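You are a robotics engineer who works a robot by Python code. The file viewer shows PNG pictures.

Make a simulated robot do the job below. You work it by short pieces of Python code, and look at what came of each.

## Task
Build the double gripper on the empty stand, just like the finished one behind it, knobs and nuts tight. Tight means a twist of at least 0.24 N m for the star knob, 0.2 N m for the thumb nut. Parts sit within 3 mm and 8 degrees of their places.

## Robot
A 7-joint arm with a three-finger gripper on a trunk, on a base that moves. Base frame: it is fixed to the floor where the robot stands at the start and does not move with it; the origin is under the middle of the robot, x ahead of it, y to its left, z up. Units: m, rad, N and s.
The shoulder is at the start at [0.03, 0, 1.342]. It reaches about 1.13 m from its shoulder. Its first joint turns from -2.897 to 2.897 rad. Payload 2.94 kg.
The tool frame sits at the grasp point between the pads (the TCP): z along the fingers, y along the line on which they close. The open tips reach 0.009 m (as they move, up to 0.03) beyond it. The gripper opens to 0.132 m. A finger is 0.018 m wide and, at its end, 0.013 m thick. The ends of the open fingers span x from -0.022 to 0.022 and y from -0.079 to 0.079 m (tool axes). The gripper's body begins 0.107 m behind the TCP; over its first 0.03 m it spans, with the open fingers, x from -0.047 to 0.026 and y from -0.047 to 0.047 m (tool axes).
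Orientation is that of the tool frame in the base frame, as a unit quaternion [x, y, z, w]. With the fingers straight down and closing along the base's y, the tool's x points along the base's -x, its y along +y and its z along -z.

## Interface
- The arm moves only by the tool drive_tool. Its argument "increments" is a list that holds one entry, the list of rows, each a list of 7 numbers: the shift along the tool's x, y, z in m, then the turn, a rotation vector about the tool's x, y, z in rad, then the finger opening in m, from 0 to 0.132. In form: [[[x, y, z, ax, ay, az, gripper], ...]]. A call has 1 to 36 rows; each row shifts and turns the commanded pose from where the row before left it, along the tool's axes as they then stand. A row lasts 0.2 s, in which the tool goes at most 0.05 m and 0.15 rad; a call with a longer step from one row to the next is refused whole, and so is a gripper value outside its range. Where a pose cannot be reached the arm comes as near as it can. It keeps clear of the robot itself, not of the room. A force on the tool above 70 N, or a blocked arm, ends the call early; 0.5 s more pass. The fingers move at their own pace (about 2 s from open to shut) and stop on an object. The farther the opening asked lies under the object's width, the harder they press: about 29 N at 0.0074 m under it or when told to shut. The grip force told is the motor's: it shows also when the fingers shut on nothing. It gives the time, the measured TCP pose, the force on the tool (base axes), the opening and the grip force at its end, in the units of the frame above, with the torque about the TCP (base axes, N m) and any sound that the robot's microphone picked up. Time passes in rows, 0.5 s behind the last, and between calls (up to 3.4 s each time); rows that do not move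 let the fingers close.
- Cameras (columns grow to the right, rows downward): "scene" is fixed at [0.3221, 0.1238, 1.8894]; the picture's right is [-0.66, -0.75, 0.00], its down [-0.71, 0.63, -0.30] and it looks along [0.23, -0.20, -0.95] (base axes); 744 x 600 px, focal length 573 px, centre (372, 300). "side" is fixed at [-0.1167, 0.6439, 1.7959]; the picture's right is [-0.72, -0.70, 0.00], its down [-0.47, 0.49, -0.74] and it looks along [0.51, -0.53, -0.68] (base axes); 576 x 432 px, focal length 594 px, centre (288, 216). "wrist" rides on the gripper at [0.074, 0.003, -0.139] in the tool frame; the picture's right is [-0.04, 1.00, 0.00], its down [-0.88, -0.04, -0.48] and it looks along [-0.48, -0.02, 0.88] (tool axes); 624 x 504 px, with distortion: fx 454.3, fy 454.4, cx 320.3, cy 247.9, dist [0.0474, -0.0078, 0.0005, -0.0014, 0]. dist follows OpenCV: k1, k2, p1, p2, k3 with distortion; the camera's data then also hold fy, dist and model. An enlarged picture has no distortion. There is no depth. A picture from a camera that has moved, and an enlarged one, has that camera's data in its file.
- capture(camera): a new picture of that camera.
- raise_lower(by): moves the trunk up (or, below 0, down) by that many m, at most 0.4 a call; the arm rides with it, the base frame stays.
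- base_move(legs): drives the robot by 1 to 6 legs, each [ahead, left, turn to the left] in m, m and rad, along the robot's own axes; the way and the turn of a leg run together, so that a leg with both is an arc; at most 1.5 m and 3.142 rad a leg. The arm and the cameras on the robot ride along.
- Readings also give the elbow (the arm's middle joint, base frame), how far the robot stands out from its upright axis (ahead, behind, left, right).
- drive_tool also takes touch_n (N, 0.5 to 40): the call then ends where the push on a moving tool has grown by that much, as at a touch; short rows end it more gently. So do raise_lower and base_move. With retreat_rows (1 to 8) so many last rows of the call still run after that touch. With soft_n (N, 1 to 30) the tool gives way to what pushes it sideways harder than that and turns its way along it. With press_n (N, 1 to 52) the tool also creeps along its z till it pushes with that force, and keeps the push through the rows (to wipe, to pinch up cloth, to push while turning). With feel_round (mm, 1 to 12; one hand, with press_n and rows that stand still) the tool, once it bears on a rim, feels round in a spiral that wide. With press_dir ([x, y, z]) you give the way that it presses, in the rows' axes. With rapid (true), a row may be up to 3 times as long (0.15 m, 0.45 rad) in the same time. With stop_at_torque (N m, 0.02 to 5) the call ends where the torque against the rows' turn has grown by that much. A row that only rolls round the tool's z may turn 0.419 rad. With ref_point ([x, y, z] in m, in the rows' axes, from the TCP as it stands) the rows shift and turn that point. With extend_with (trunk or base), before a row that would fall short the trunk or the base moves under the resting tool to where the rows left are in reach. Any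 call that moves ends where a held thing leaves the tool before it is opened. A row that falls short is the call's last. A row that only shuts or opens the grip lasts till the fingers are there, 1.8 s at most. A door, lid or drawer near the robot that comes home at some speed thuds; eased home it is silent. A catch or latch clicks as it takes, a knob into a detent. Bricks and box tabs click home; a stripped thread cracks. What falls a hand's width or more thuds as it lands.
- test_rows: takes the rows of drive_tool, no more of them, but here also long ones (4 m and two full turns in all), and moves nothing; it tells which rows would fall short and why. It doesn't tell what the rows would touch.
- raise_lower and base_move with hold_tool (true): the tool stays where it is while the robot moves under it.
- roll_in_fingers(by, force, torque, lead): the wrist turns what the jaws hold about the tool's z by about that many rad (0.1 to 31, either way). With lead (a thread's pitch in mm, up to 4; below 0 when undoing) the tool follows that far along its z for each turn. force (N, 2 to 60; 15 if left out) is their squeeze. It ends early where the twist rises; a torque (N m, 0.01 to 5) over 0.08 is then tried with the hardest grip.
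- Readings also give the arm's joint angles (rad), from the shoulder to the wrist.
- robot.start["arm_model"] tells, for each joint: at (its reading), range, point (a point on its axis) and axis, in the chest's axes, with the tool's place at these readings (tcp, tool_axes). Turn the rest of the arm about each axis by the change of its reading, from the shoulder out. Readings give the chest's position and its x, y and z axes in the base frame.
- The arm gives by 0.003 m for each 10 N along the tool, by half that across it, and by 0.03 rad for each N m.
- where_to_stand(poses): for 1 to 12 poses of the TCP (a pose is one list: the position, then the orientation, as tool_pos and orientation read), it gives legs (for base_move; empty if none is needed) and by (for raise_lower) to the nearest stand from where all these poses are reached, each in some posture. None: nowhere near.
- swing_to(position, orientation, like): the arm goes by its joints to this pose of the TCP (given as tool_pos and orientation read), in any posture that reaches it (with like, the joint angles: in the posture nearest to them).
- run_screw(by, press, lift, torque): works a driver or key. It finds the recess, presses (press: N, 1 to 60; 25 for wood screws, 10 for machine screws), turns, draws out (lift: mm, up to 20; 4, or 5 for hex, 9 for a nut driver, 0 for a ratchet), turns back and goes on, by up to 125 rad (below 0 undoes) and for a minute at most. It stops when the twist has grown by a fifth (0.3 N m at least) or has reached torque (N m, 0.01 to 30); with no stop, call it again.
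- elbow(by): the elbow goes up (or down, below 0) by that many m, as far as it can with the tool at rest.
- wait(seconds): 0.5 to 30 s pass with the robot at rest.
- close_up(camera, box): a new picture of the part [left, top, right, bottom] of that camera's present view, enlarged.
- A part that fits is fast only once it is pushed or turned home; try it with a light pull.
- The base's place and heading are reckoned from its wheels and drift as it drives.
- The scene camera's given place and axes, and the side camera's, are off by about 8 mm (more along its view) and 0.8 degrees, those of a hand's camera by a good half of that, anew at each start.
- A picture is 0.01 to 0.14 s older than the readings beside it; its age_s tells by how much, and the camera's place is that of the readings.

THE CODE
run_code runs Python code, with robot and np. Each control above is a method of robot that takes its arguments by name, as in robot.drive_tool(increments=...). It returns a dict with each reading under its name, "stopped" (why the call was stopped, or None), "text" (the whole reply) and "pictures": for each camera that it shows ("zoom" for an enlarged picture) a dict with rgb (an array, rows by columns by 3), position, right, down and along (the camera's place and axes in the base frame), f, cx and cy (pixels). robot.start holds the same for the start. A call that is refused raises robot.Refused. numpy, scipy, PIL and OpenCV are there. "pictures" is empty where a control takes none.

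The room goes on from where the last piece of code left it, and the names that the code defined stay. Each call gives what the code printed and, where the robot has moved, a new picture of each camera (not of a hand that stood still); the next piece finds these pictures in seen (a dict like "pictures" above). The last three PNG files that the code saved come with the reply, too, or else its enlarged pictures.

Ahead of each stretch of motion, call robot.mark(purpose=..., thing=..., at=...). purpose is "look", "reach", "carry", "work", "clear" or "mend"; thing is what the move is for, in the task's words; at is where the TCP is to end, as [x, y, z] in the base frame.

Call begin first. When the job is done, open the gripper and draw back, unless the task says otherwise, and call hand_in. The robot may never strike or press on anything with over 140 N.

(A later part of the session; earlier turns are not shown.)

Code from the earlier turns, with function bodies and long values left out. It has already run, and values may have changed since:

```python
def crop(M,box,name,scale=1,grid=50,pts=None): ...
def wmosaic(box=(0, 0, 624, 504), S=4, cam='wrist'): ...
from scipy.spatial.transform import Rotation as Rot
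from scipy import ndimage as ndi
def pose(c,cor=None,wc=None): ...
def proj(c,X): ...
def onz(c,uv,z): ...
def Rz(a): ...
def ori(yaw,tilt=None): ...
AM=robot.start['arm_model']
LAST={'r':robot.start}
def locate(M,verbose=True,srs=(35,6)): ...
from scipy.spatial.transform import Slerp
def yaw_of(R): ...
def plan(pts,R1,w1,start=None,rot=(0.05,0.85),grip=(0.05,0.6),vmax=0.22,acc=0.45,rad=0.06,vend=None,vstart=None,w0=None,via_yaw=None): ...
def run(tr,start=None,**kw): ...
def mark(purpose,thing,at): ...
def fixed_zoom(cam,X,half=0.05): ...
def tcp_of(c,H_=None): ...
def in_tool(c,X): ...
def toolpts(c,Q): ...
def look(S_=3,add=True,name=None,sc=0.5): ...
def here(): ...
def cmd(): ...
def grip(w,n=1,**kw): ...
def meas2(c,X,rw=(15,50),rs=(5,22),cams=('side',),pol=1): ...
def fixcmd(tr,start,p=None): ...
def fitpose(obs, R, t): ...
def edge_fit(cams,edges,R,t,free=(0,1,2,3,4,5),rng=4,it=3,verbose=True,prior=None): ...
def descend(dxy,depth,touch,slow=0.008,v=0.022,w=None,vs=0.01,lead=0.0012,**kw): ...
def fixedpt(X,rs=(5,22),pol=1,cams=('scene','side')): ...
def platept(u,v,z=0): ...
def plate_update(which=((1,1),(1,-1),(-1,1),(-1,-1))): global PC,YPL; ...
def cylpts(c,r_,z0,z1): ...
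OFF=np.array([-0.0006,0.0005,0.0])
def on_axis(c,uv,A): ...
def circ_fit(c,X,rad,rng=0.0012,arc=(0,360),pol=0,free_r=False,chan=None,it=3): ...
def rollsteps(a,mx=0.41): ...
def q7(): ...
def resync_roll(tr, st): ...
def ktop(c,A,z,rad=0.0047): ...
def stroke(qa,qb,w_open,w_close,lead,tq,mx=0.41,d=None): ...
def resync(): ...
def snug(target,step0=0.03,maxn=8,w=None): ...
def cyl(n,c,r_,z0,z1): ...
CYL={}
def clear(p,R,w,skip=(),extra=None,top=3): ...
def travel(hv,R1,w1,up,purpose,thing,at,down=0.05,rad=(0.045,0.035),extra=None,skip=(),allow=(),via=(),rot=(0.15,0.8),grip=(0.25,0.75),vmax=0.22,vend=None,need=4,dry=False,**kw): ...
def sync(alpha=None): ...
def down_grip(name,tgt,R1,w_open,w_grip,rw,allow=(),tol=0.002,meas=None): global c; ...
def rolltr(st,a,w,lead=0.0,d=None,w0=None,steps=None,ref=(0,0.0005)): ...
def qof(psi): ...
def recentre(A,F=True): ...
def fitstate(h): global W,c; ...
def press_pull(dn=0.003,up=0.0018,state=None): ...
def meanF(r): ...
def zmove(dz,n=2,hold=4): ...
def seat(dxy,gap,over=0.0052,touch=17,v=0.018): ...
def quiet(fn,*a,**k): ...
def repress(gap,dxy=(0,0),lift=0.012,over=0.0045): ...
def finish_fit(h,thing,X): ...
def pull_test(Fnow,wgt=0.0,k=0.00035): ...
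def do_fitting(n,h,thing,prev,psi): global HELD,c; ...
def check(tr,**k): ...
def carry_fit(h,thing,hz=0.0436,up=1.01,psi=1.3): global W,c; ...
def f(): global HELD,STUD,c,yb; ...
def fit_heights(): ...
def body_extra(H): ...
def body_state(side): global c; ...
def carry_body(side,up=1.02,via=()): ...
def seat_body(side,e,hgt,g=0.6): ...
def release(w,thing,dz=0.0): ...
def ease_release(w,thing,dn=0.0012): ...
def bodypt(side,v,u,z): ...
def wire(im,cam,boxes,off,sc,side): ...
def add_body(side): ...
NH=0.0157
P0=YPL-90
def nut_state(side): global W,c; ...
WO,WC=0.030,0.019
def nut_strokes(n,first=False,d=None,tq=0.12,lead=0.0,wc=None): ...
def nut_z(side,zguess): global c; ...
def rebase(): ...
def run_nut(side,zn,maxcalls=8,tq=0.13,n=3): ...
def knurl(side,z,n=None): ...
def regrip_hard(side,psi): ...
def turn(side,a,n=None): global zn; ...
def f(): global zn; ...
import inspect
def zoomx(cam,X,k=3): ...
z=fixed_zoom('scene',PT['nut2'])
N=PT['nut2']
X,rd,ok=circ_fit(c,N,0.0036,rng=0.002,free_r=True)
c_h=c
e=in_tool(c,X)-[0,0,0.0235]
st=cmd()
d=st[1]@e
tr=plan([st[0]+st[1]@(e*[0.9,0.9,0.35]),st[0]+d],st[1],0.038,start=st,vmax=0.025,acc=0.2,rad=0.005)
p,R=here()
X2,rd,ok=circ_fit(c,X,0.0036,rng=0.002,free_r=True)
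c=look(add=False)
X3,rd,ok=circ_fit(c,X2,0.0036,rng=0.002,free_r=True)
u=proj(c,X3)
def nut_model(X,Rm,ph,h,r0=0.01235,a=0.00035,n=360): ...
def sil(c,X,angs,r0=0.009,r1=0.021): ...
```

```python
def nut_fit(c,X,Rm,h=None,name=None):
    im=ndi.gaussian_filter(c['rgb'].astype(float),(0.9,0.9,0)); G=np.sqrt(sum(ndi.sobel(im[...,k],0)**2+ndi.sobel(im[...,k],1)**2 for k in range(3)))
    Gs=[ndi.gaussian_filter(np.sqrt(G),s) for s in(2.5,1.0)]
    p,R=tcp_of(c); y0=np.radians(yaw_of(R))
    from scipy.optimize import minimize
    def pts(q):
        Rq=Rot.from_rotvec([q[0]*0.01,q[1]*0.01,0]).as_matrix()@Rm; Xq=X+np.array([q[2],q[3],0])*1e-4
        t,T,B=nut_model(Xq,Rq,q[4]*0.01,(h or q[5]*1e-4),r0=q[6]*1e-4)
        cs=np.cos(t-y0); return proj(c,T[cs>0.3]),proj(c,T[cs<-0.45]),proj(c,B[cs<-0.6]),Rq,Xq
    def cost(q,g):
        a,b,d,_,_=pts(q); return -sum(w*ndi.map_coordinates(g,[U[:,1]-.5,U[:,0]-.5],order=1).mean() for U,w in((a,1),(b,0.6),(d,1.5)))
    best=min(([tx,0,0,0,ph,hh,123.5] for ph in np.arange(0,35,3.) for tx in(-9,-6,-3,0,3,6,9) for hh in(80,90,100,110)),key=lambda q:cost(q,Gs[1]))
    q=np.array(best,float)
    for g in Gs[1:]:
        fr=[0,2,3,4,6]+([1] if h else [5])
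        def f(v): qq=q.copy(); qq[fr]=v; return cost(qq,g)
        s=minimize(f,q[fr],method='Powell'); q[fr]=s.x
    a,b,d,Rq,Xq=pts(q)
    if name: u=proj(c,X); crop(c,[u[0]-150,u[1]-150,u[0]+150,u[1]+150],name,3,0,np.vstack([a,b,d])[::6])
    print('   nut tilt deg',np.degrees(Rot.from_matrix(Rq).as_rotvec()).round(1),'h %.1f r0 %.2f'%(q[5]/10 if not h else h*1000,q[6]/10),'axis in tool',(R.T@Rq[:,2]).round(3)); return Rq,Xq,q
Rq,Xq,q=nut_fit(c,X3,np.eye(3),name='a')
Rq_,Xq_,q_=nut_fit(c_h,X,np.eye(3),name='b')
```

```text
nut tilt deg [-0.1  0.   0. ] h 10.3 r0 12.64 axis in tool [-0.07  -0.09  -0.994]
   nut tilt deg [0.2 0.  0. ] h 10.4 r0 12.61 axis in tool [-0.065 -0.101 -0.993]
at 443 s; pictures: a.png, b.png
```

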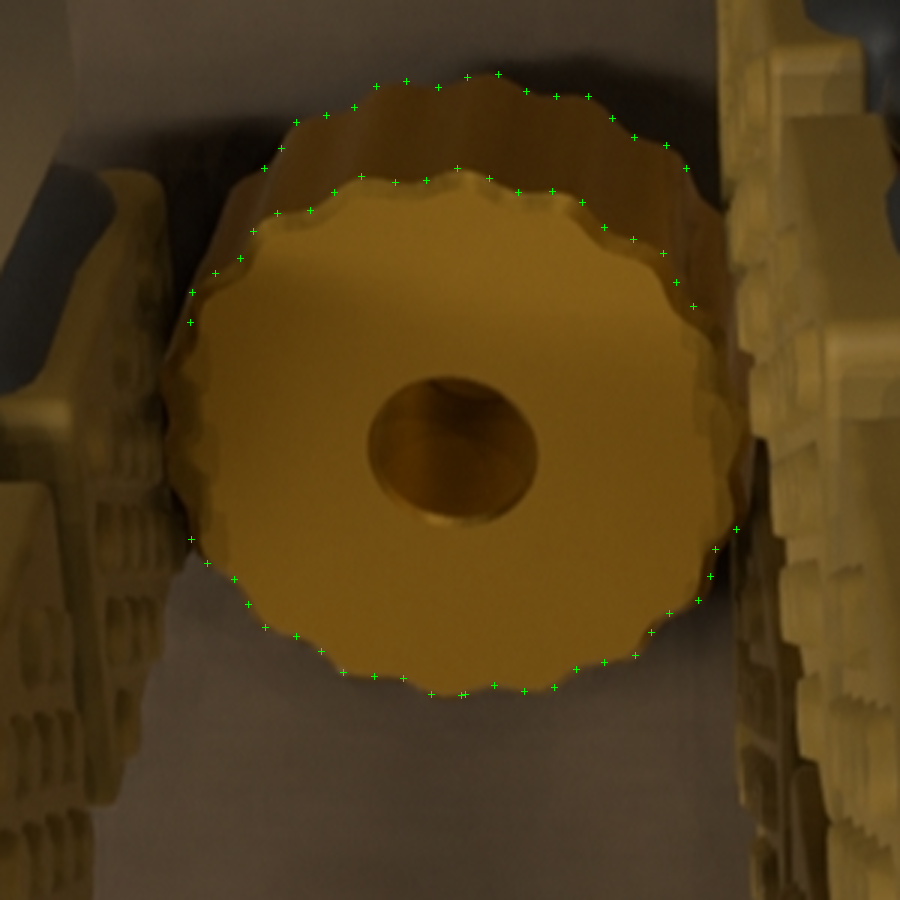

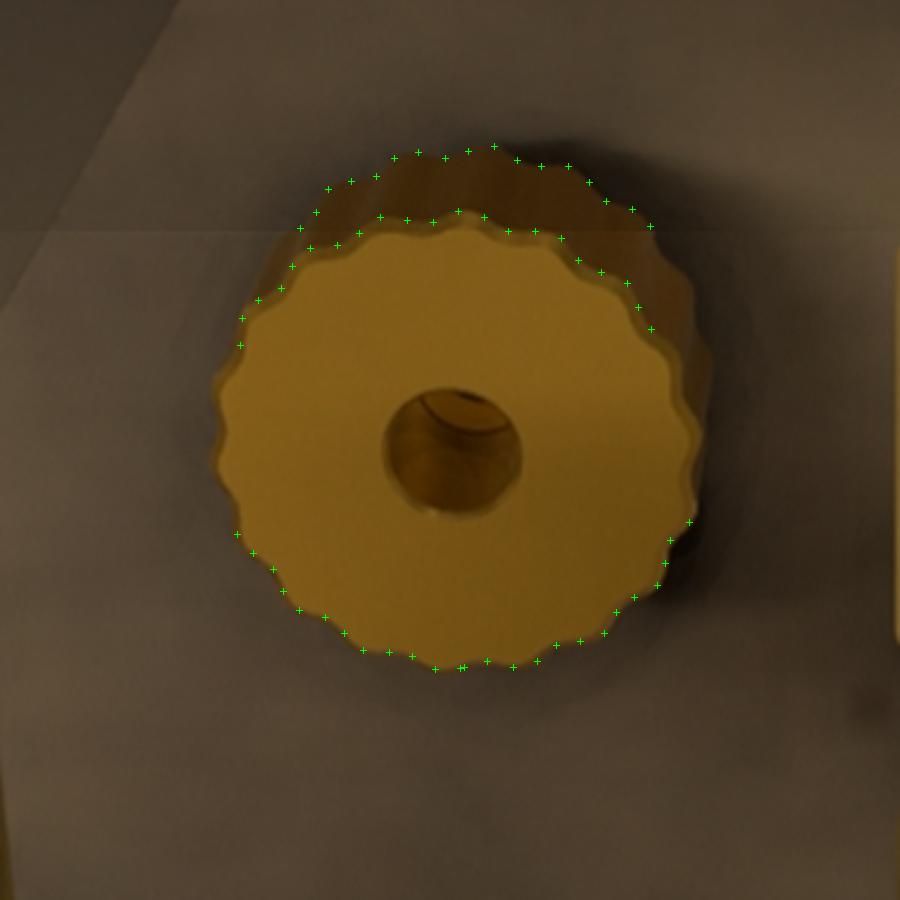

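```python
HELD=in_tool(c,X3); p,R=here(); AX=R.T@np.array([0,0,1.0]); CYL.pop('nut2',None)
EXN=(cylpts([0,0],0.013,-NH,0)@R)+HELD
st=cmd(); R1=Rz(np.radians(P0+2-yaw_of(R)))@R
top=STUD['L']+[0,0,0.009+NH]; hv=top-R1@HELD-OFF
up=st[0]-st[1][:,2]*0.175+[0,0.008,0]
tr=plan([up,np.array([0.74,-0.10,1.015]),hv+[0,0,0.03],hv],R1,0.019,start=st,rad=[0.05,0.08,0.025],rot=(0.3,0.8),vstart=(0.05,0.07),vend=(0.02,0.06))
check(tr,extra=EXN,allow=('table',),need=6)
mark('carry','second thumb nut',hv-[0,0,0.018]); r=run(tr,start=st)
c=look(add=False); W=toolpts(c,HELD); X,rd,ok=circ_fit(c,W,0.0036,rng=0.002,free_r=True); print(in_tool(c,X),HELD,ok)
Rq,Xq,q=nut_fit(c,X,np.eye(3),h=0.01035,name='a')
z=fixed_zoom('side',X); u=proj(z,X); crop(z,[u[0]-120,u[1]-100,u[0]+120,u[1]+140],'b',3.5,0,[u,proj(z,X-Rq[:,2]*NH),proj(z,STUD['L'])])
```

```text
rows 22 clear [(6.8, 'table', 0), (9.7, 's_fR', 0), (11.5, 'wall', 0), (12.8, 'studL', 21), (13.0, 'pegLf', 21)]
t 448.3 p [0.586  0.1141 0.9778] yaw 3.25 zaxis [ 0.0765 -0.0876 -0.9932] F [0.2, -0.4, -0.5] T [0.03, 0.0, -0.01] w 0.0251 gf 17.2 stop None
    ["joints allow a turn about the tool's z of: [2.443, -3.491]"]
   map p [0.5846 0.111  0.9793] yaw 3.25 err mm [-1.   0.6 -1.6] rot err mrad [-1.7  1.9 -1.4] q [-0.391, 0.042, 0.668, 1.796, -0.194, 0.602, 0.485] chest z 1.189
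Traceback (most recent call last):
  File "code118", line 10, in <module>
    c=look(add=False); W=toolpts(c,HELD); X,rd,ok=circ_fit(c,W,0.0036,rng=0.002,free_r=True); print(in_tool(c,X),HELD,ok)
  File "code30", line 3, in look
    M=wmosaic(S=S_); c=locate(M)
                       ~~~~~~^^^
  File "code23", line 40, in locate
    r=cv2.matchTemplate(OW[i-hw-sr:i+hw+sr+1,j-hw-sr:j+hw+sr+1],OS[i-hw:i+hw+1,j-hw:j+hw+1],cv2.TM_CCOEFF_NORMED)
                        ~~^^^^^^^^^^^^^^^^^^^^^^^^^^^^^^^^^^^^^
TypeError: only integer scalar arrays can be converted to a scalar index
at 448 s; pictures: scene, wrist, side, 2305_zoom.png, 2306_zoom.png, 2307_zoom.png
```

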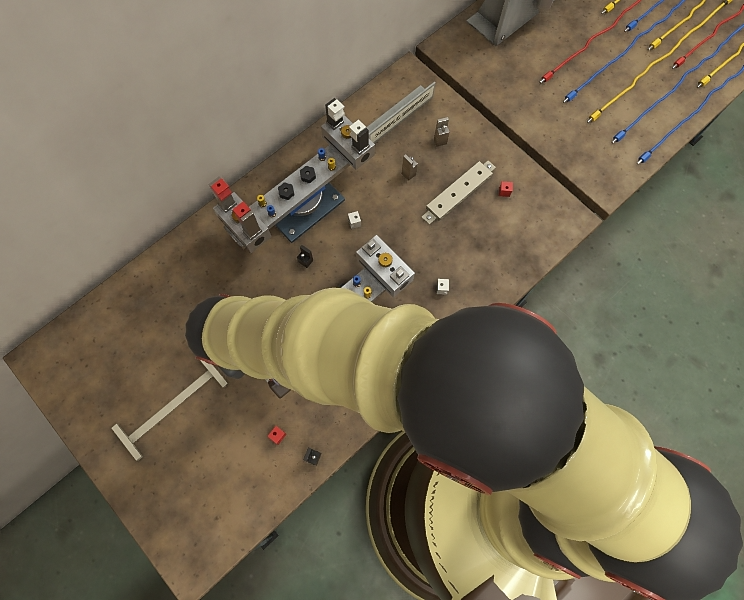

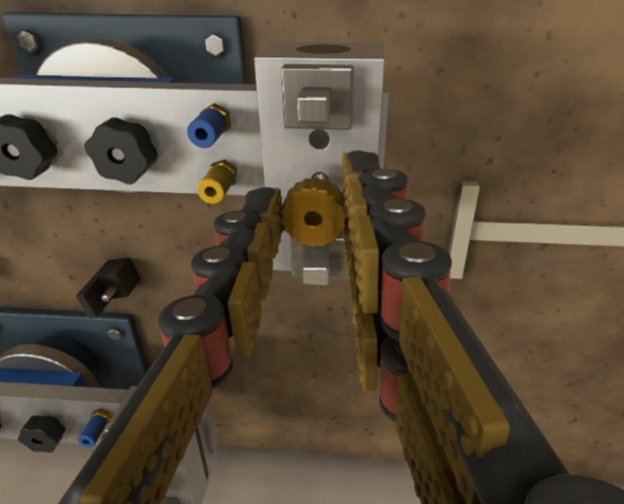

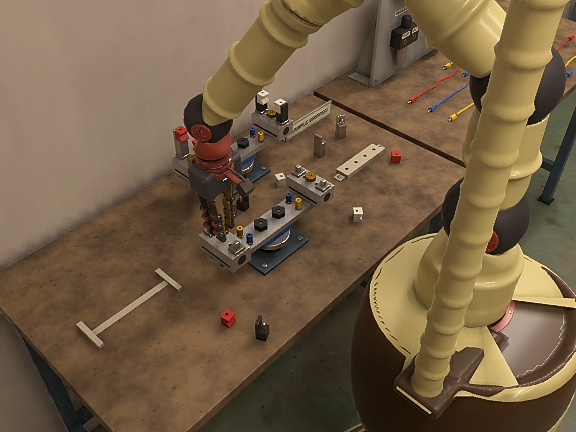

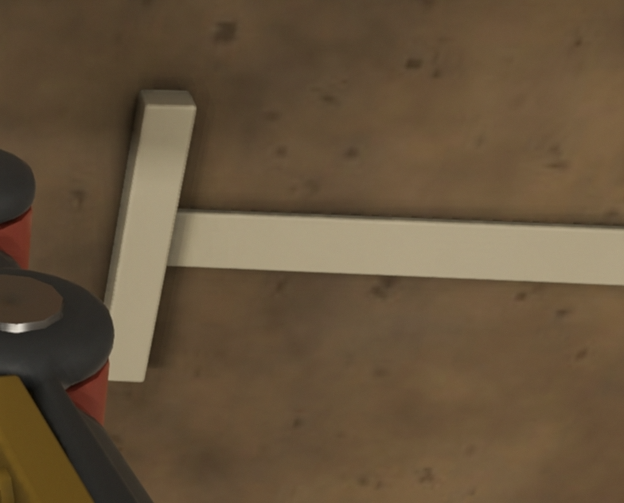

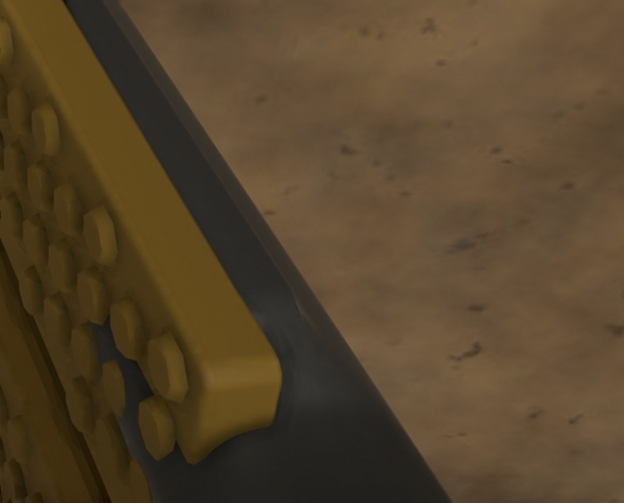

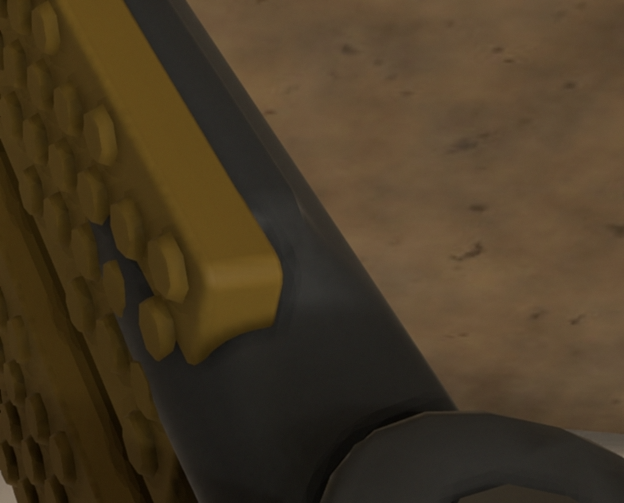

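```python
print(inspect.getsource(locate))
import builtins,types
used={}
for k,f in list(globals().items()):
    if isinstance(f,types.FunctionType) and f.__globals__ is globals():
        def names(co):
            s=set(co.co_names)
            for x in co.co_consts:
                if isinstance(x,types.CodeType): s|=names(x)
            return s
        for n in names(f.__code__):
            if n in globals() and not isinstance(globals()[n],(types.FunctionType,types.ModuleType,type)): used.setdefault(n,[]).append(k)
print({k:v[:3] for k,v in used.items()})
print(sr)
```

```text
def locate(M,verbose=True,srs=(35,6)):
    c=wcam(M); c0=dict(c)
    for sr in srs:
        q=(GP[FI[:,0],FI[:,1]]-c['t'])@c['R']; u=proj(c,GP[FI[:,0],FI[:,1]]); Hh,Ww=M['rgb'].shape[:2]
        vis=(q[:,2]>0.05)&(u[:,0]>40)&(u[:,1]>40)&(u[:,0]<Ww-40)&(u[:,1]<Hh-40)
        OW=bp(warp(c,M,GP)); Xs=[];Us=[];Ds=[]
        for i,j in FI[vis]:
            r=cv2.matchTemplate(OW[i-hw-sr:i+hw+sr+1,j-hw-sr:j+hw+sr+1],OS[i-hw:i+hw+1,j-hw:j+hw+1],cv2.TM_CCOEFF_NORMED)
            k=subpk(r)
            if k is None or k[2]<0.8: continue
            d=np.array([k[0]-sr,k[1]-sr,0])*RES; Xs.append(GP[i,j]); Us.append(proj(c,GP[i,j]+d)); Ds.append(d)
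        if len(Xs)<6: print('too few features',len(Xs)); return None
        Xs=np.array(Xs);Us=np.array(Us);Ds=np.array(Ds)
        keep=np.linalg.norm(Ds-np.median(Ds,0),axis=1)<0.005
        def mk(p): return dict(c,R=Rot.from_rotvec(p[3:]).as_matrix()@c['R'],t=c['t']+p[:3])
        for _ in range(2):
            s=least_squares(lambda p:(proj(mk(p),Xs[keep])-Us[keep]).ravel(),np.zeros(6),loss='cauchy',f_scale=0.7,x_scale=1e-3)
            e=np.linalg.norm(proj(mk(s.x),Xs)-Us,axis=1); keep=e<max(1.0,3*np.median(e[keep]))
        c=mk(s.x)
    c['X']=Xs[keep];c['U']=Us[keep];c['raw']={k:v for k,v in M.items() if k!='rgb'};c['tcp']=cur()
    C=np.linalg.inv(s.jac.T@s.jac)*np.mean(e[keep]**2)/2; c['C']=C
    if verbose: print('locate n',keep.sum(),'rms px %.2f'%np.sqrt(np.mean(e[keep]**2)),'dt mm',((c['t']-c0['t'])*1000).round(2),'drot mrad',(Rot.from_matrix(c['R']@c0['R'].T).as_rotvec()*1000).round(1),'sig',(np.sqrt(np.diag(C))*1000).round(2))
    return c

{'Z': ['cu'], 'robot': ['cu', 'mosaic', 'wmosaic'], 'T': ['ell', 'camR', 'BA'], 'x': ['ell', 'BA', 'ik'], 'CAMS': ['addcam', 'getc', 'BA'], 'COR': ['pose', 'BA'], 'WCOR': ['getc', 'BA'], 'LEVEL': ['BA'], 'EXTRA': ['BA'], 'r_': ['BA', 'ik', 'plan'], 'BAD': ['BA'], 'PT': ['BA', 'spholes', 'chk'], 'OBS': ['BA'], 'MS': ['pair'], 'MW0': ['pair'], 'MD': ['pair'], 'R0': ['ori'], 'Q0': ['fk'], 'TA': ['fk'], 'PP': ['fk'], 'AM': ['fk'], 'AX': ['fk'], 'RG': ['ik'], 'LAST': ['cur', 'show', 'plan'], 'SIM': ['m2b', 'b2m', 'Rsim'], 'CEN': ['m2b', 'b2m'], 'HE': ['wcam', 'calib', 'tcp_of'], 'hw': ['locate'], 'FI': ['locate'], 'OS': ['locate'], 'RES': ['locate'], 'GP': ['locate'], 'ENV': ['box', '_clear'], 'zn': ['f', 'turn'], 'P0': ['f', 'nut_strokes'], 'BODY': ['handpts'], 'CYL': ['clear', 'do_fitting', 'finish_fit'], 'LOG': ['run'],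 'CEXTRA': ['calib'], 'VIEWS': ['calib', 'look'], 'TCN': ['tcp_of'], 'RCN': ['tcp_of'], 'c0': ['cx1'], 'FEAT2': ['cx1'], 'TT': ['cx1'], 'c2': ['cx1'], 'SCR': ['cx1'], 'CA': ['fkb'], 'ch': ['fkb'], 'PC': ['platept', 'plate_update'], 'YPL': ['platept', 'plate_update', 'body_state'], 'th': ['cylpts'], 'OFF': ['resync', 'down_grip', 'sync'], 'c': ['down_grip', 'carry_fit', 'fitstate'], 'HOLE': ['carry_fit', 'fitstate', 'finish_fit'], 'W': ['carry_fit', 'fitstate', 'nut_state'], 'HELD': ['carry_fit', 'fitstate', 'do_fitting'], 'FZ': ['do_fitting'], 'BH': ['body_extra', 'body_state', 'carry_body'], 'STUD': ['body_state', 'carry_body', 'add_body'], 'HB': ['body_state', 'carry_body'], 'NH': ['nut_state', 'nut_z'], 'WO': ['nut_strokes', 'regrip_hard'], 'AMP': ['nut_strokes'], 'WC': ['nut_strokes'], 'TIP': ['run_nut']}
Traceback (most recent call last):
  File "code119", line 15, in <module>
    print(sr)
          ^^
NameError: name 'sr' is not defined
at 448 s; pictures: none, as the robot has not moved
```

```python
hw=22; AX=np.array(AM['axis']);AX/=np.linalg.norm(AX,axis=1)[:,None]
c=look(add=False); W=toolpts(c,HELD); X,rd,ok=circ_fit(c,W,0.0036,rng=0.002,free_r=True); print(in_tool(c,X),HELD,ok)
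Rq,Xq,q=nut_fit(c,X,np.eye(3),h=0.01035,name='a')
Y=meas2(c,X,rw=(15,40),rs=(5,16)); print('two views',in_tool(c,Y),(Y-STUD['L'])*1000,(X-STUD['L'])*1000)
z=fixed_zoom('side',X); u=proj(z,X); crop(z,[u[0]-120,u[1]-100,u[0]+120,u[1]+140],'b',3.5,0,[u,proj(z,X-Rq[:,2]*NH),proj(z,STUD['L'])])
u=proj(c,STUD['L']); crop(c,[u[0]-120,u[1]-100,u[0]+120,u[1]+140],'c',3.5,0,[u,proj(c,[*STUD['L'][:2],0.9187])])
```

```text
locate n 74 rms px 0.36 dt mm [ 0.46 -1.2  -1.28] drot mrad [-1.4 -0.6 -1.3] sig [0.05 0.06 0.05 0.11 0.16 0.07]
   cam tcp [0.5848 0.1118 0.9801] yaw 3.39 z [ 0.0752 -0.0874 -0.9933] read-cam mm [-0.3 -0.8 -0.8]
[-0.0013  0.0001  0.0235] [-0.0013  0.0001  0.0235] 0.7777777777777778
   nut tilt deg [-0.2 -0.1  0. ] h 10.3 r0 12.63 axis in tool [-0.068 -0.089 -0.994]
   meas [0.5887 0.1099 0.9556] ok [0.76 0.39] res [np.float64(1.14), np.float64(0.42)]
two views [-0.002   0.0001  0.0248] [ 0.6205  0.8167 22.6973] [-0.2126  0.8937 23.9909]
at 448 s; pictures: a.png, b.png, c.png
```

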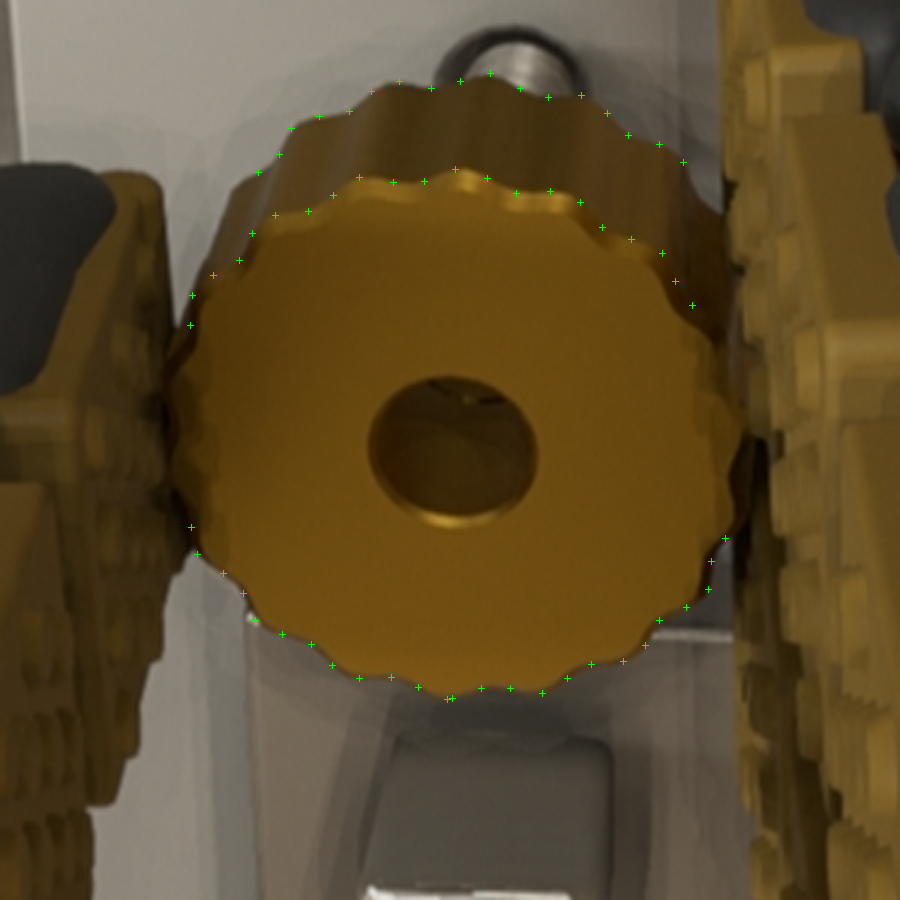

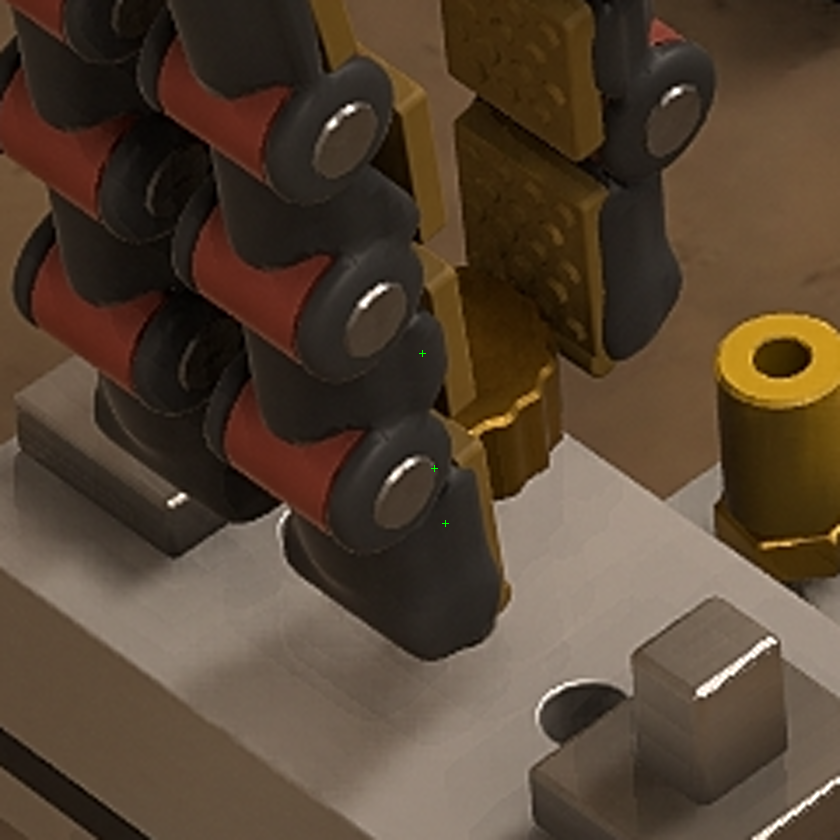

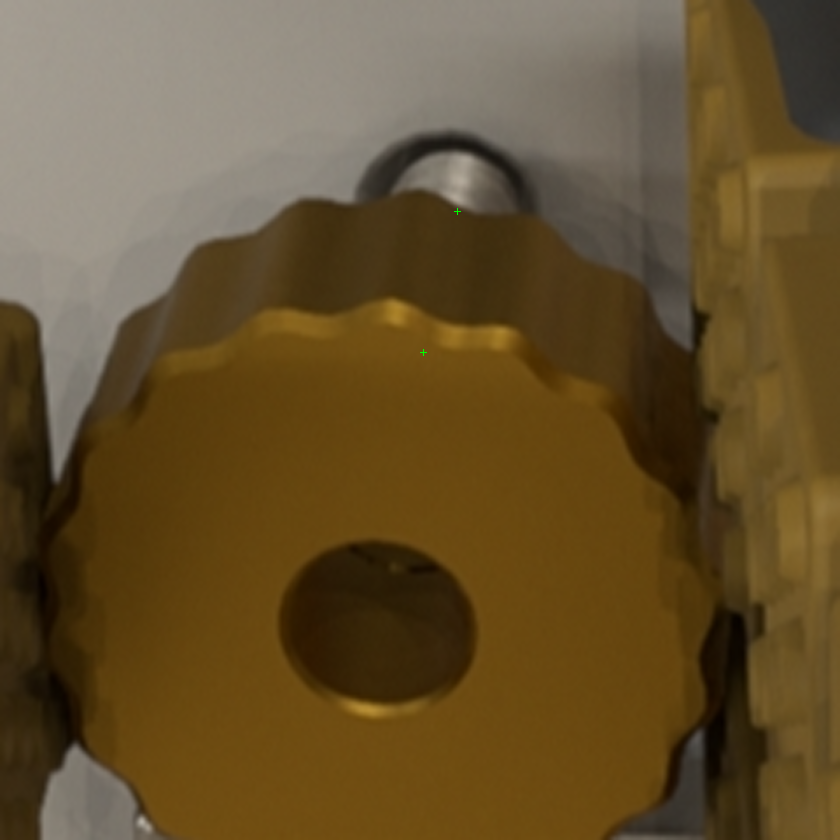

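```python
im=ndi.gaussian_filter(z['rgb'].astype(float),(0.8,0.8,0)); Gm=np.sqrt(sum(ndi.sobel(im[...,k],0)**2+ndi.sobel(im[...,k],1)**2 for k in range(3)))**0.5
u0=proj(c,Xq); out=[]
for dz in np.arange(-0.003,0.0031,0.00025):
    Xz=onz(c,u0,Xq[2]+dz); s_=np.linalg.norm(Xz-pose(c)[1])/np.linalg.norm(Xq-pose(c)[1])
    t,Tp,Bp=nut_model(Xz,Rq,q[4]*0.01,0.01035*s_,r0=q[6]*1e-4*s_); m=(t>np.radians(168))&(t<np.radians(215))
    U=np.vstack([proj(z,Tp[m]),proj(z,Bp[m])]); out.append((ndi.map_coordinates(Gm,[U[:,1]-.5,U[:,0]-.5],order=1).mean(),dz,U))
print([(round(a,1),round(b*1000,2)) for a,b,_ in out]); best=max(out,key=lambda x:x[0]); u=proj(z,X)
crop(z,[u[0]-20,u[1]-40,u[0]+70,u[1]+60],'b',9,0,best[2][::3])
Xn=onz(c,proj(c,X),X[2]+best[1]); print((Xn-STUD['L'])*1000,in_tool(c,Xn))
Xs,rd,ok=circ_fit(c,[*STUD['L'][:2],0.9187],0.0040,rng=0.0006,arc=(120,240),pol=1); print('hole',(Xs-STUD['L'])*1000,rd,ok)
```

```text
[(np.float64(9.9), np.float64(-3.0)), (np.float64(10.2), np.float64(-2.75)), (np.float64(10.6), np.float64(-2.5)), (np.float64(11.0), np.float64(-2.25)), (np.float64(11.6), np.float64(-2.0)), (np.float64(12.2), np.float64(-1.75)), (np.float64(13.1), np.float64(-1.5)), (np.float64(14.2), np.float64(-1.25)), (np.float64(15.3), np.float64(-1.0)), (np.float64(16.5), np.float64(-0.75)), (np.float64(17.7), np.float64(-0.5)), (np.float64(18.7), np.float64(-0.25)), (np.float64(19.4), np.float64(0.0)), (np.float64(19.9), np.float64(0.25)), (np.float64(19.9), np.float64(0.5)), (np.float64(19.6), np.float64(0.75)), (np.float64(19.0), np.float64(1.0)), (np.float64(18.1), np.float64(1.25)), (np.float64(17.3), np.float64(1.5)), (np.float64(16.6), np.float64(1.75)), (np.float64(16.1), np.float64(2.0)), (np.float64(15.7), np.float64(2.25)), (np.float64(15.4), np.float64(2.5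)), (np.float64(15.0), np.float64(2.75)), (np.float64(14.6), np.float64(3.0))]
[-0.4902  0.9504 24.4909] [-0.001   0.0001  0.0229]
hole [  0.3772  -0.5277 -14.2504] 0.004 1.0
at 448 s; pictures: b.png
```

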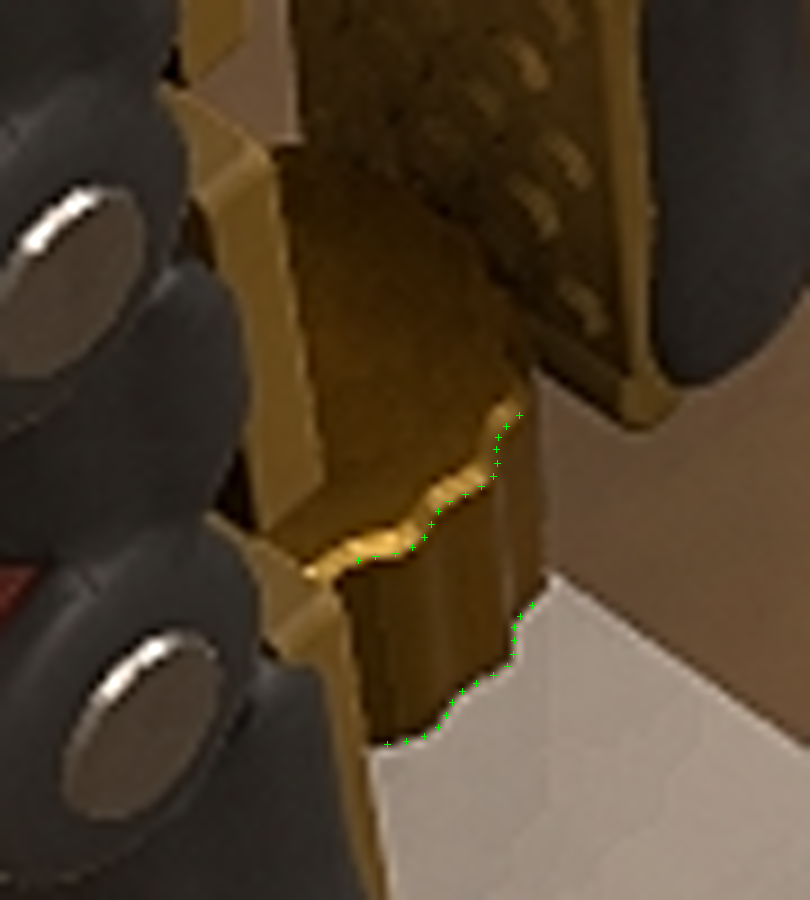

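```python
HELD=in_tool(c,Xn); p,R=here()
print(clear(p+[0.0005,-0.001,-0.020],R,0.025,skip=('studL',),top=4))
r=descend((0.00045,-0.00075),0.021,3.0,slow=0.005,v=0.018,lead=0.002)
if r['stopped']: fixcmd(*LAST['tr'])
X,Y=nut_state('L'); Rq,Xq,q=nut_fit(c,X,np.eye(3),h=0.01035,name='a')
```

```text
[(3.2, 'jawLf'), (6.4, 'jawLb'), (8.3, 'bodyL'), (11.0, 'pegLf')]
t 450.1 p [0.5868 0.1128 0.9683] yaw 3.25 zaxis [ 0.0765 -0.0876 -0.9932] F [-0.2, -0.4, -0.6] T [-0.01, 0.03, -0.02] w 0.0251 gf 16.5 stop stopped in row 7: the force on the tool changed by as much as was asked; the commanded pose now lies on the row's line, as far along as the tool got
    ["joints allow a turn about the tool's z of: [2.443, -3.491]", "stopped in row 7: the force on the tool changed by as much as was asked; the commanded pose now lies on the row's line, as far along as the tool got"]
   map p [0.5854 0.1097 0.9698] yaw 3.25 err mm [-0.6  0.1 10. ] rot err mrad [-1.7  1.9 -1.4] q [-0.387, 0.056, 0.679, 1.792, -0.201, 0.581, 0.49] chest z 1.189
   cmd now [0.586  0.1096 0.9698]
locate n 78 rms px 0.32 dt mm [ 1.96  1.2  -1.34] drot mrad [0.  0.2 1.5] sig [0.04 0.04 0.04 0.09 0.13 0.06]
   cam tcp [0.5854 0.1102 0.9703] yaw 3.39 z [ 0.0756 -0.0875 -0.9933] read-cam mm [-0.  -0.5 -0.5]
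   seen vs stud [ 0.1  -0.66] rigid bottom above body 13.22 | on axis 13.63 miss [-0.13 -0.62] ok 0.78 tips over jaw 13.4
   nut tilt deg [-0.3 -0.1  0. ] h 10.3 r0 12.57 axis in tool [-0.068 -0.086 -0.994]
at 450 s; pictures: scene, wrist, side, none.png, a.png
```

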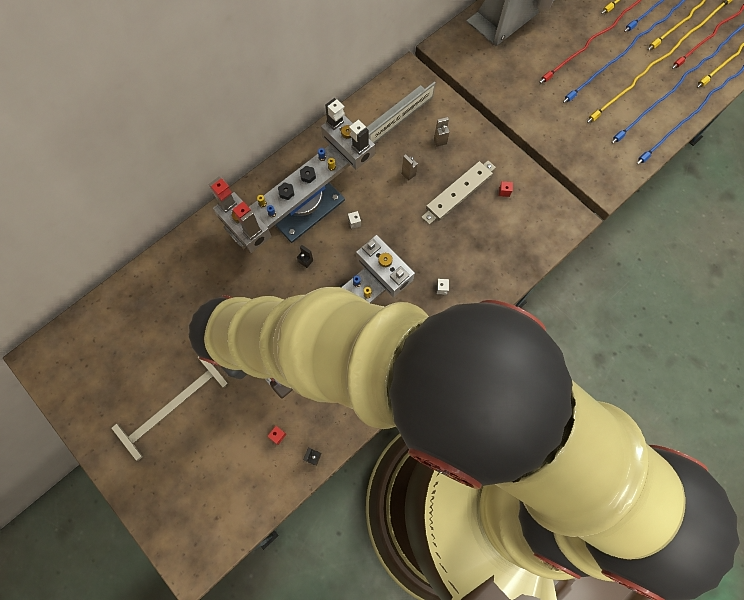

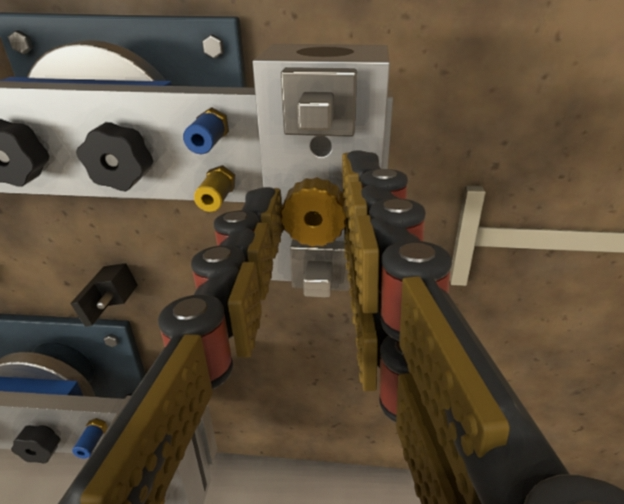

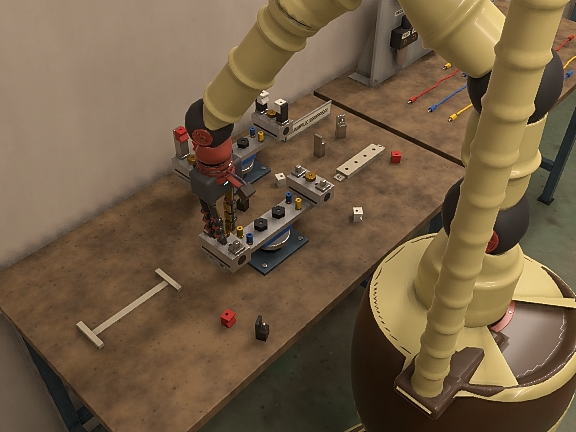

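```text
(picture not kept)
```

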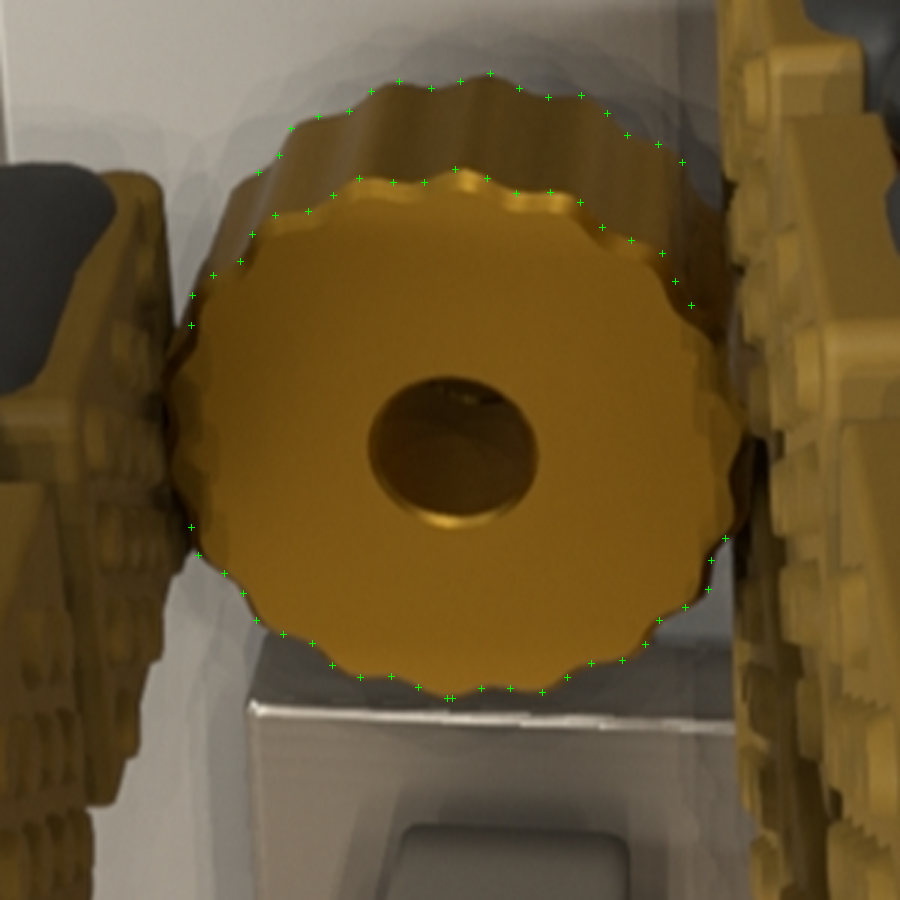

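```python
r=descend((0.0,0.00035),0.0105,3.5,slow=0.004,v=0.014,lead=0.0008)
if r['stopped']: fixcmd(*LAST['tr'])
X,Y=nut_state('L'); Rq,Xq,q=nut_fit(c,X,np.eye(3),h=0.01035)
```

```text
t 452.1 p [0.5874 0.1133 0.9599] yaw 3.36 zaxis [ 0.0786 -0.0874 -0.9931] F [3.7, 0.2, -1.5] T [-0.02, -0.07, 0.0] w 0.0251 gf 17.1 stop stopped in row 7: the force on the tool changed by as much as was asked; the commanded pose now lies on the row's line, as far along as the tool got
    ["joints allow a turn about the tool's z of: [2.443, -3.491]", "stopped in row 7: the force on the tool changed by as much as was asked; the commanded pose now lies on the row's line, as far along as the tool got"]
   map p [0.586  0.1102 0.9614] yaw 3.36 err mm [-0.   0.3  2.1] rot err mrad [-1.7  0.   0.7] q [-0.389, 0.063, 0.689, 1.792, -0.208, 0.562, 0.501] chest z 1.1897
   cmd now [0.586  0.11   0.9614]
locate n 73 rms px 0.31 dt mm [ 0.74  1.03 -0.51] drot mrad [0.6 0.7 0. ] sig [0.03 0.04 0.04 0.09 0.12 0.06]
   cam tcp [0.5852 0.1107 0.9617] yaw 3.37 z [ 0.0778 -0.0866 -0.9932] read-cam mm [ 0.8 -0.5 -0.3]
   seen vs stud [-0.04 -0.1 ] rigid bottom above body 4.64 | on axis 4.61 miss [-0.02 -0.1 ] ok 0.79 tips over jaw 4.8
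   nut tilt deg [-0.1 -0.2  0. ] h 10.3 r0 12.58 axis in tool [-0.069 -0.09  -0.994]
at 452 s; pictures: scene, wrist, side, none.png
```

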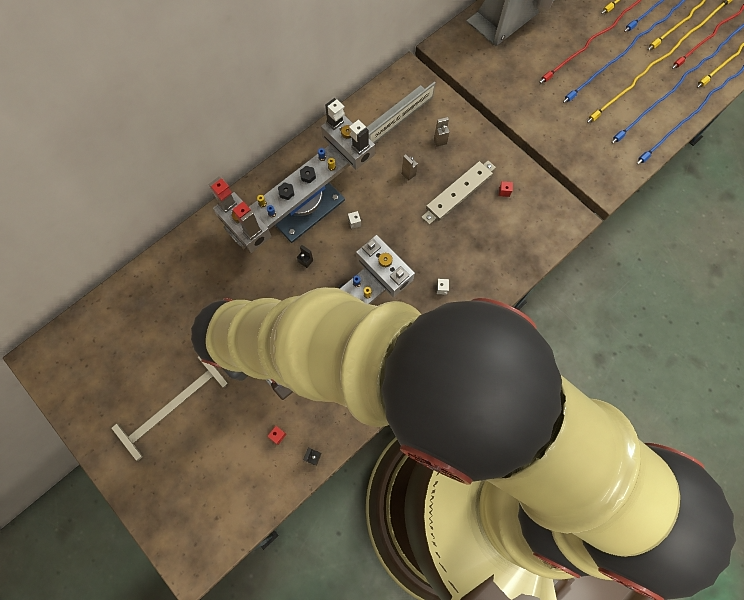

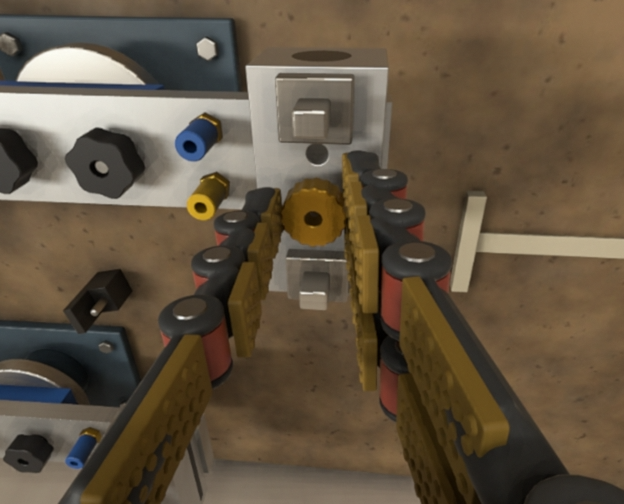

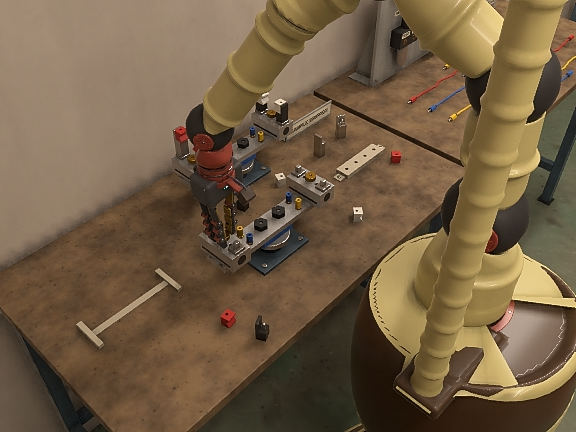

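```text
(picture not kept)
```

```python
AMP=32
for dpsi in(-34,-32,32,34): print(dpsi,[clear(np.array([*STUD['L'][:2],0.9604]),ori(P0+dpsi),w,skip=('studL',),top=2) for w in(0.030,)])
def g():
    p,R=here(); st=cmd(); off=p-st[0]-np.array([3.7,0.2,-1.5])*0.00015; print('off',off)
    Ru=Rot.from_matrix(st[1]@R.T).as_matrix()@ori(P0+8); pu=np.array([*STUD['L'][:2],0.9615])-Ru@[0,0.0003,0]-OFF
    sl=Slerp([0,1],Rot.from_matrix([st[1],Ru])); ref=HELD+[0,0,0.003]; a0=st[0]+st[1]@ref; a1=pu+Ru@ref
    tr=[(st[0],st[1],WO)]
    for f_ in(0.3,0.7,1.0):
        Rf=sl(f_).as_matrix(); tr.append((a0+(a1-a0)*f_-Rf@ref,Rf,WO))
    s=tr[-1][:2]; tr+=rolltr(s,np.radians(yaw_of(s[1])-(P0+AMP)),WO,ref=(0,0.0003))
    check([(a+OFF,b,w) for a,b,w in tr[1:]],skip=('studL',),need=0.5,test=False)
    mark('work','second thumb nut',pu); r=run(tr,start=st,stop_at_torque=0.13); return nut_z('L',Y[2])
zn=quiet(g); print(LAST['out'][-900:])
```

```text
-34 [[(2.2, 'pegLb'), (3.3, 'jawLb')]]
-32 [[(3.2, 'pegLb'), (3.3, 'jawLb')]]
32 [[(3.2, 'pegLf'), (3.3, 'jawLf')]]
34 [[(2.2, 'pegLf'), (3.3, 'jawLf')]]
rows 5 clear [(3.1, 'pegLf', 4), (3.7, 'jawLf', 0), (7.4, 'jawLb', 0), (10.2, 'bodyL', 0)]
t 454.3 F [-0.1, -0.1, 0.7] T [0.0, 0.01, -0.03] w 0.03 gf 0.1 stop None
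   seen gap 4.49 miss [ 0.01 -0.02] ok 0.72 r 3.63 tips over jaw 4.4 nut in tool [-0.0003 -0.0003  0.0224] yaw 33.7
off [-0.0014  0.0007  0.0005]
rows 5 clear [(3.1, 'pegLf', 4), (3.7, 'jawLf', 0), (7.4, 'jawLb', 0), (10.2, 'bodyL', 0)]
t 454.3 p [0.5897 0.1125 0.9594] yaw 33.61 zaxis [ 0.0013  0.0025 -1.    ] F [-0.1, -0.1, 0.7] T [0.0, 0.01, -0.03] w 0.03 gf 0.1 stop None
    ["joints allow a turn about the tool's z of: [3.142, -2.618]"]
   map p [0.5883 0.1094 0.9609] yaw 33.60 err mm [-0.6  1.1 -0.6] rot err mrad [ 1.6 -0.5  4.9] q [-0.321, 0.099, 0.66, 1.772, 0.005, 0.604, -0.272] chest z 1.1897
locate n 122 rms px 0.34 dt mm [-0.11 -0.82 -1.53] drot mrad [-0.4  2.1 -1. ] sig [0.03 0.04 0.03 0.09 0.08 0.05]
   cam tcp [0.5876 0.109  0.9613] yaw 33.68 z [ 0.0013  0.0031 -1.    ] read-cam mm [ 0.6  0.4 -0.3]
   seen gap 4.49 miss [ 0.01 -0.02] ok 0.72 r 3.63 tips over jaw 4.4 nut in tool [-0.0003 -0.0003  0.0224] yaw 33.7
at 454 s; pictures: scene, wrist, side, none.png
```

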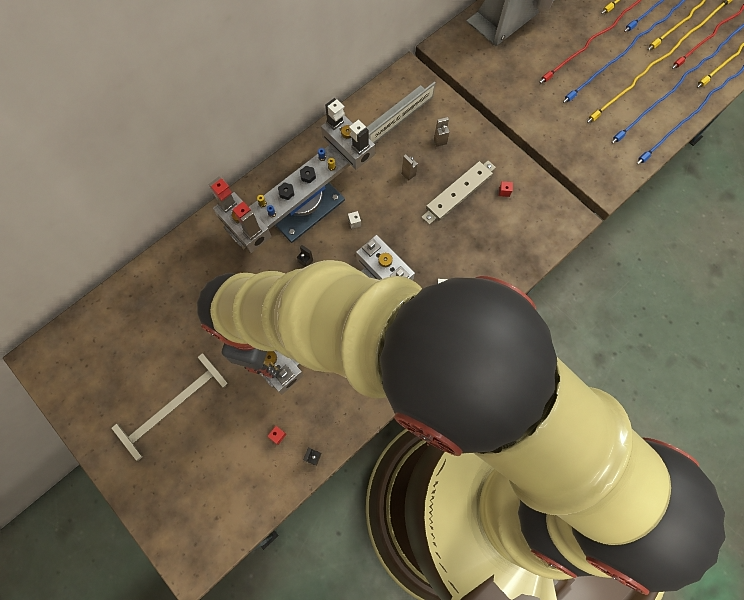

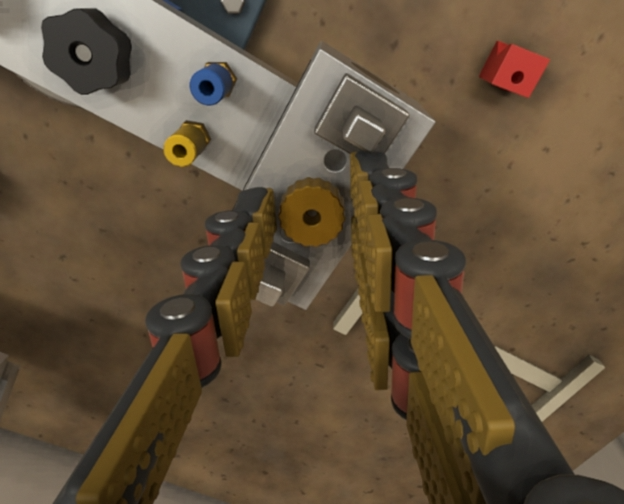

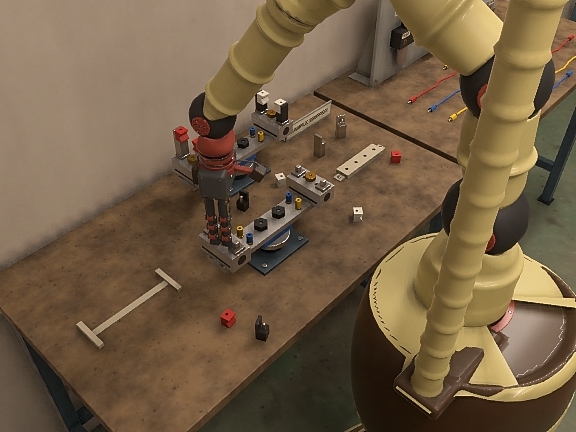

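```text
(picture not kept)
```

```python
def g():
    st=cmd(); tr=[(st[0],st[1],WC)]+rolltr(st,np.radians(yaw_of(st[1])-(P0-AMP)),WC,ref=(0,0.0003),d=[0,0,-0.0008])
    for i in range(2):
        s=tr[-1][:2]; tr+=[(s[0],s[1],WO)]+rolltr(s,np.radians(-2*AMP),WO,ref=(0,0.0003)); s=tr[-1][:2]
        tr+=[(s[0],s[1],WC)]+rolltr(s,np.radians(2*AMP),WC,ref=(0,0.0003))
    r=run(tr,start=st,stop_at_torque=0.13); LAST['tr']=(tr,st); return nut_z('L',zn-0.0005)
zn=quiet(g)
```

```text
t 463.8 F [1.6, -4.0, 0.6] T [-0.1, 0.01, 0.01] w 0.0249 gf 17.1 stop None
   seen gap 4.01 miss [-0.04 -0.06] ok 0.83 r 3.64 tips over jaw 4.1 nut in tool [0.0004 0.0008 0.0226] yaw -29.5
at 464 s; pictures: scene, wrist, side, none.png
```

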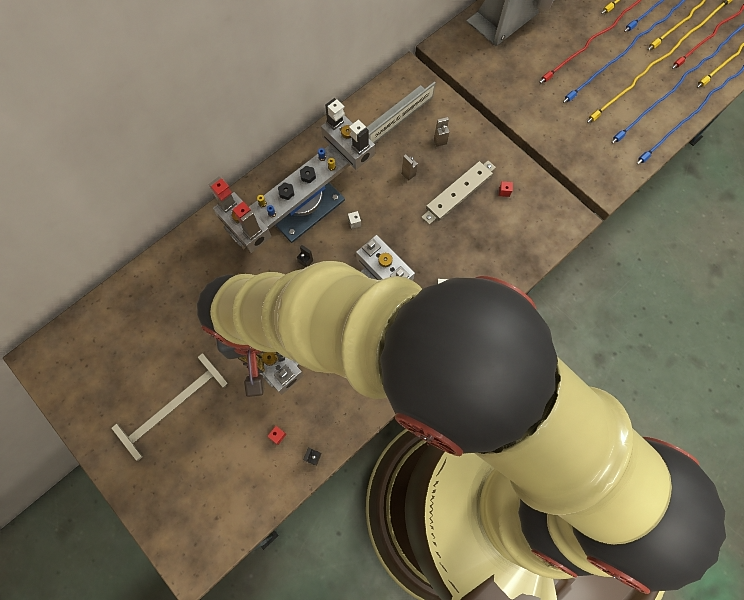

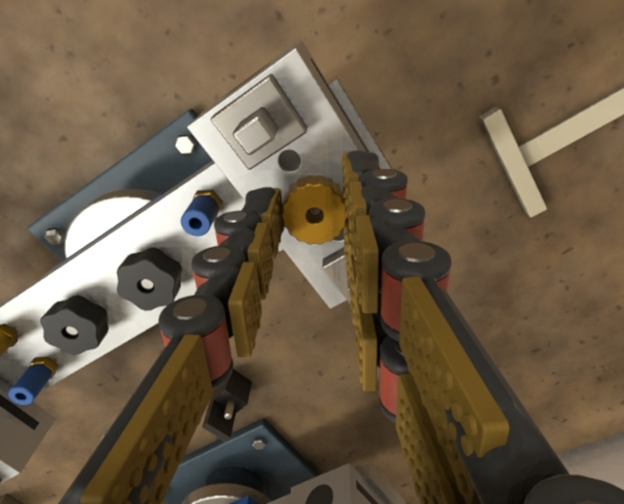

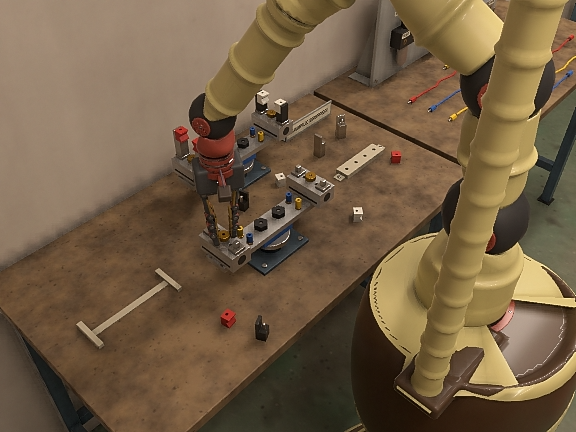

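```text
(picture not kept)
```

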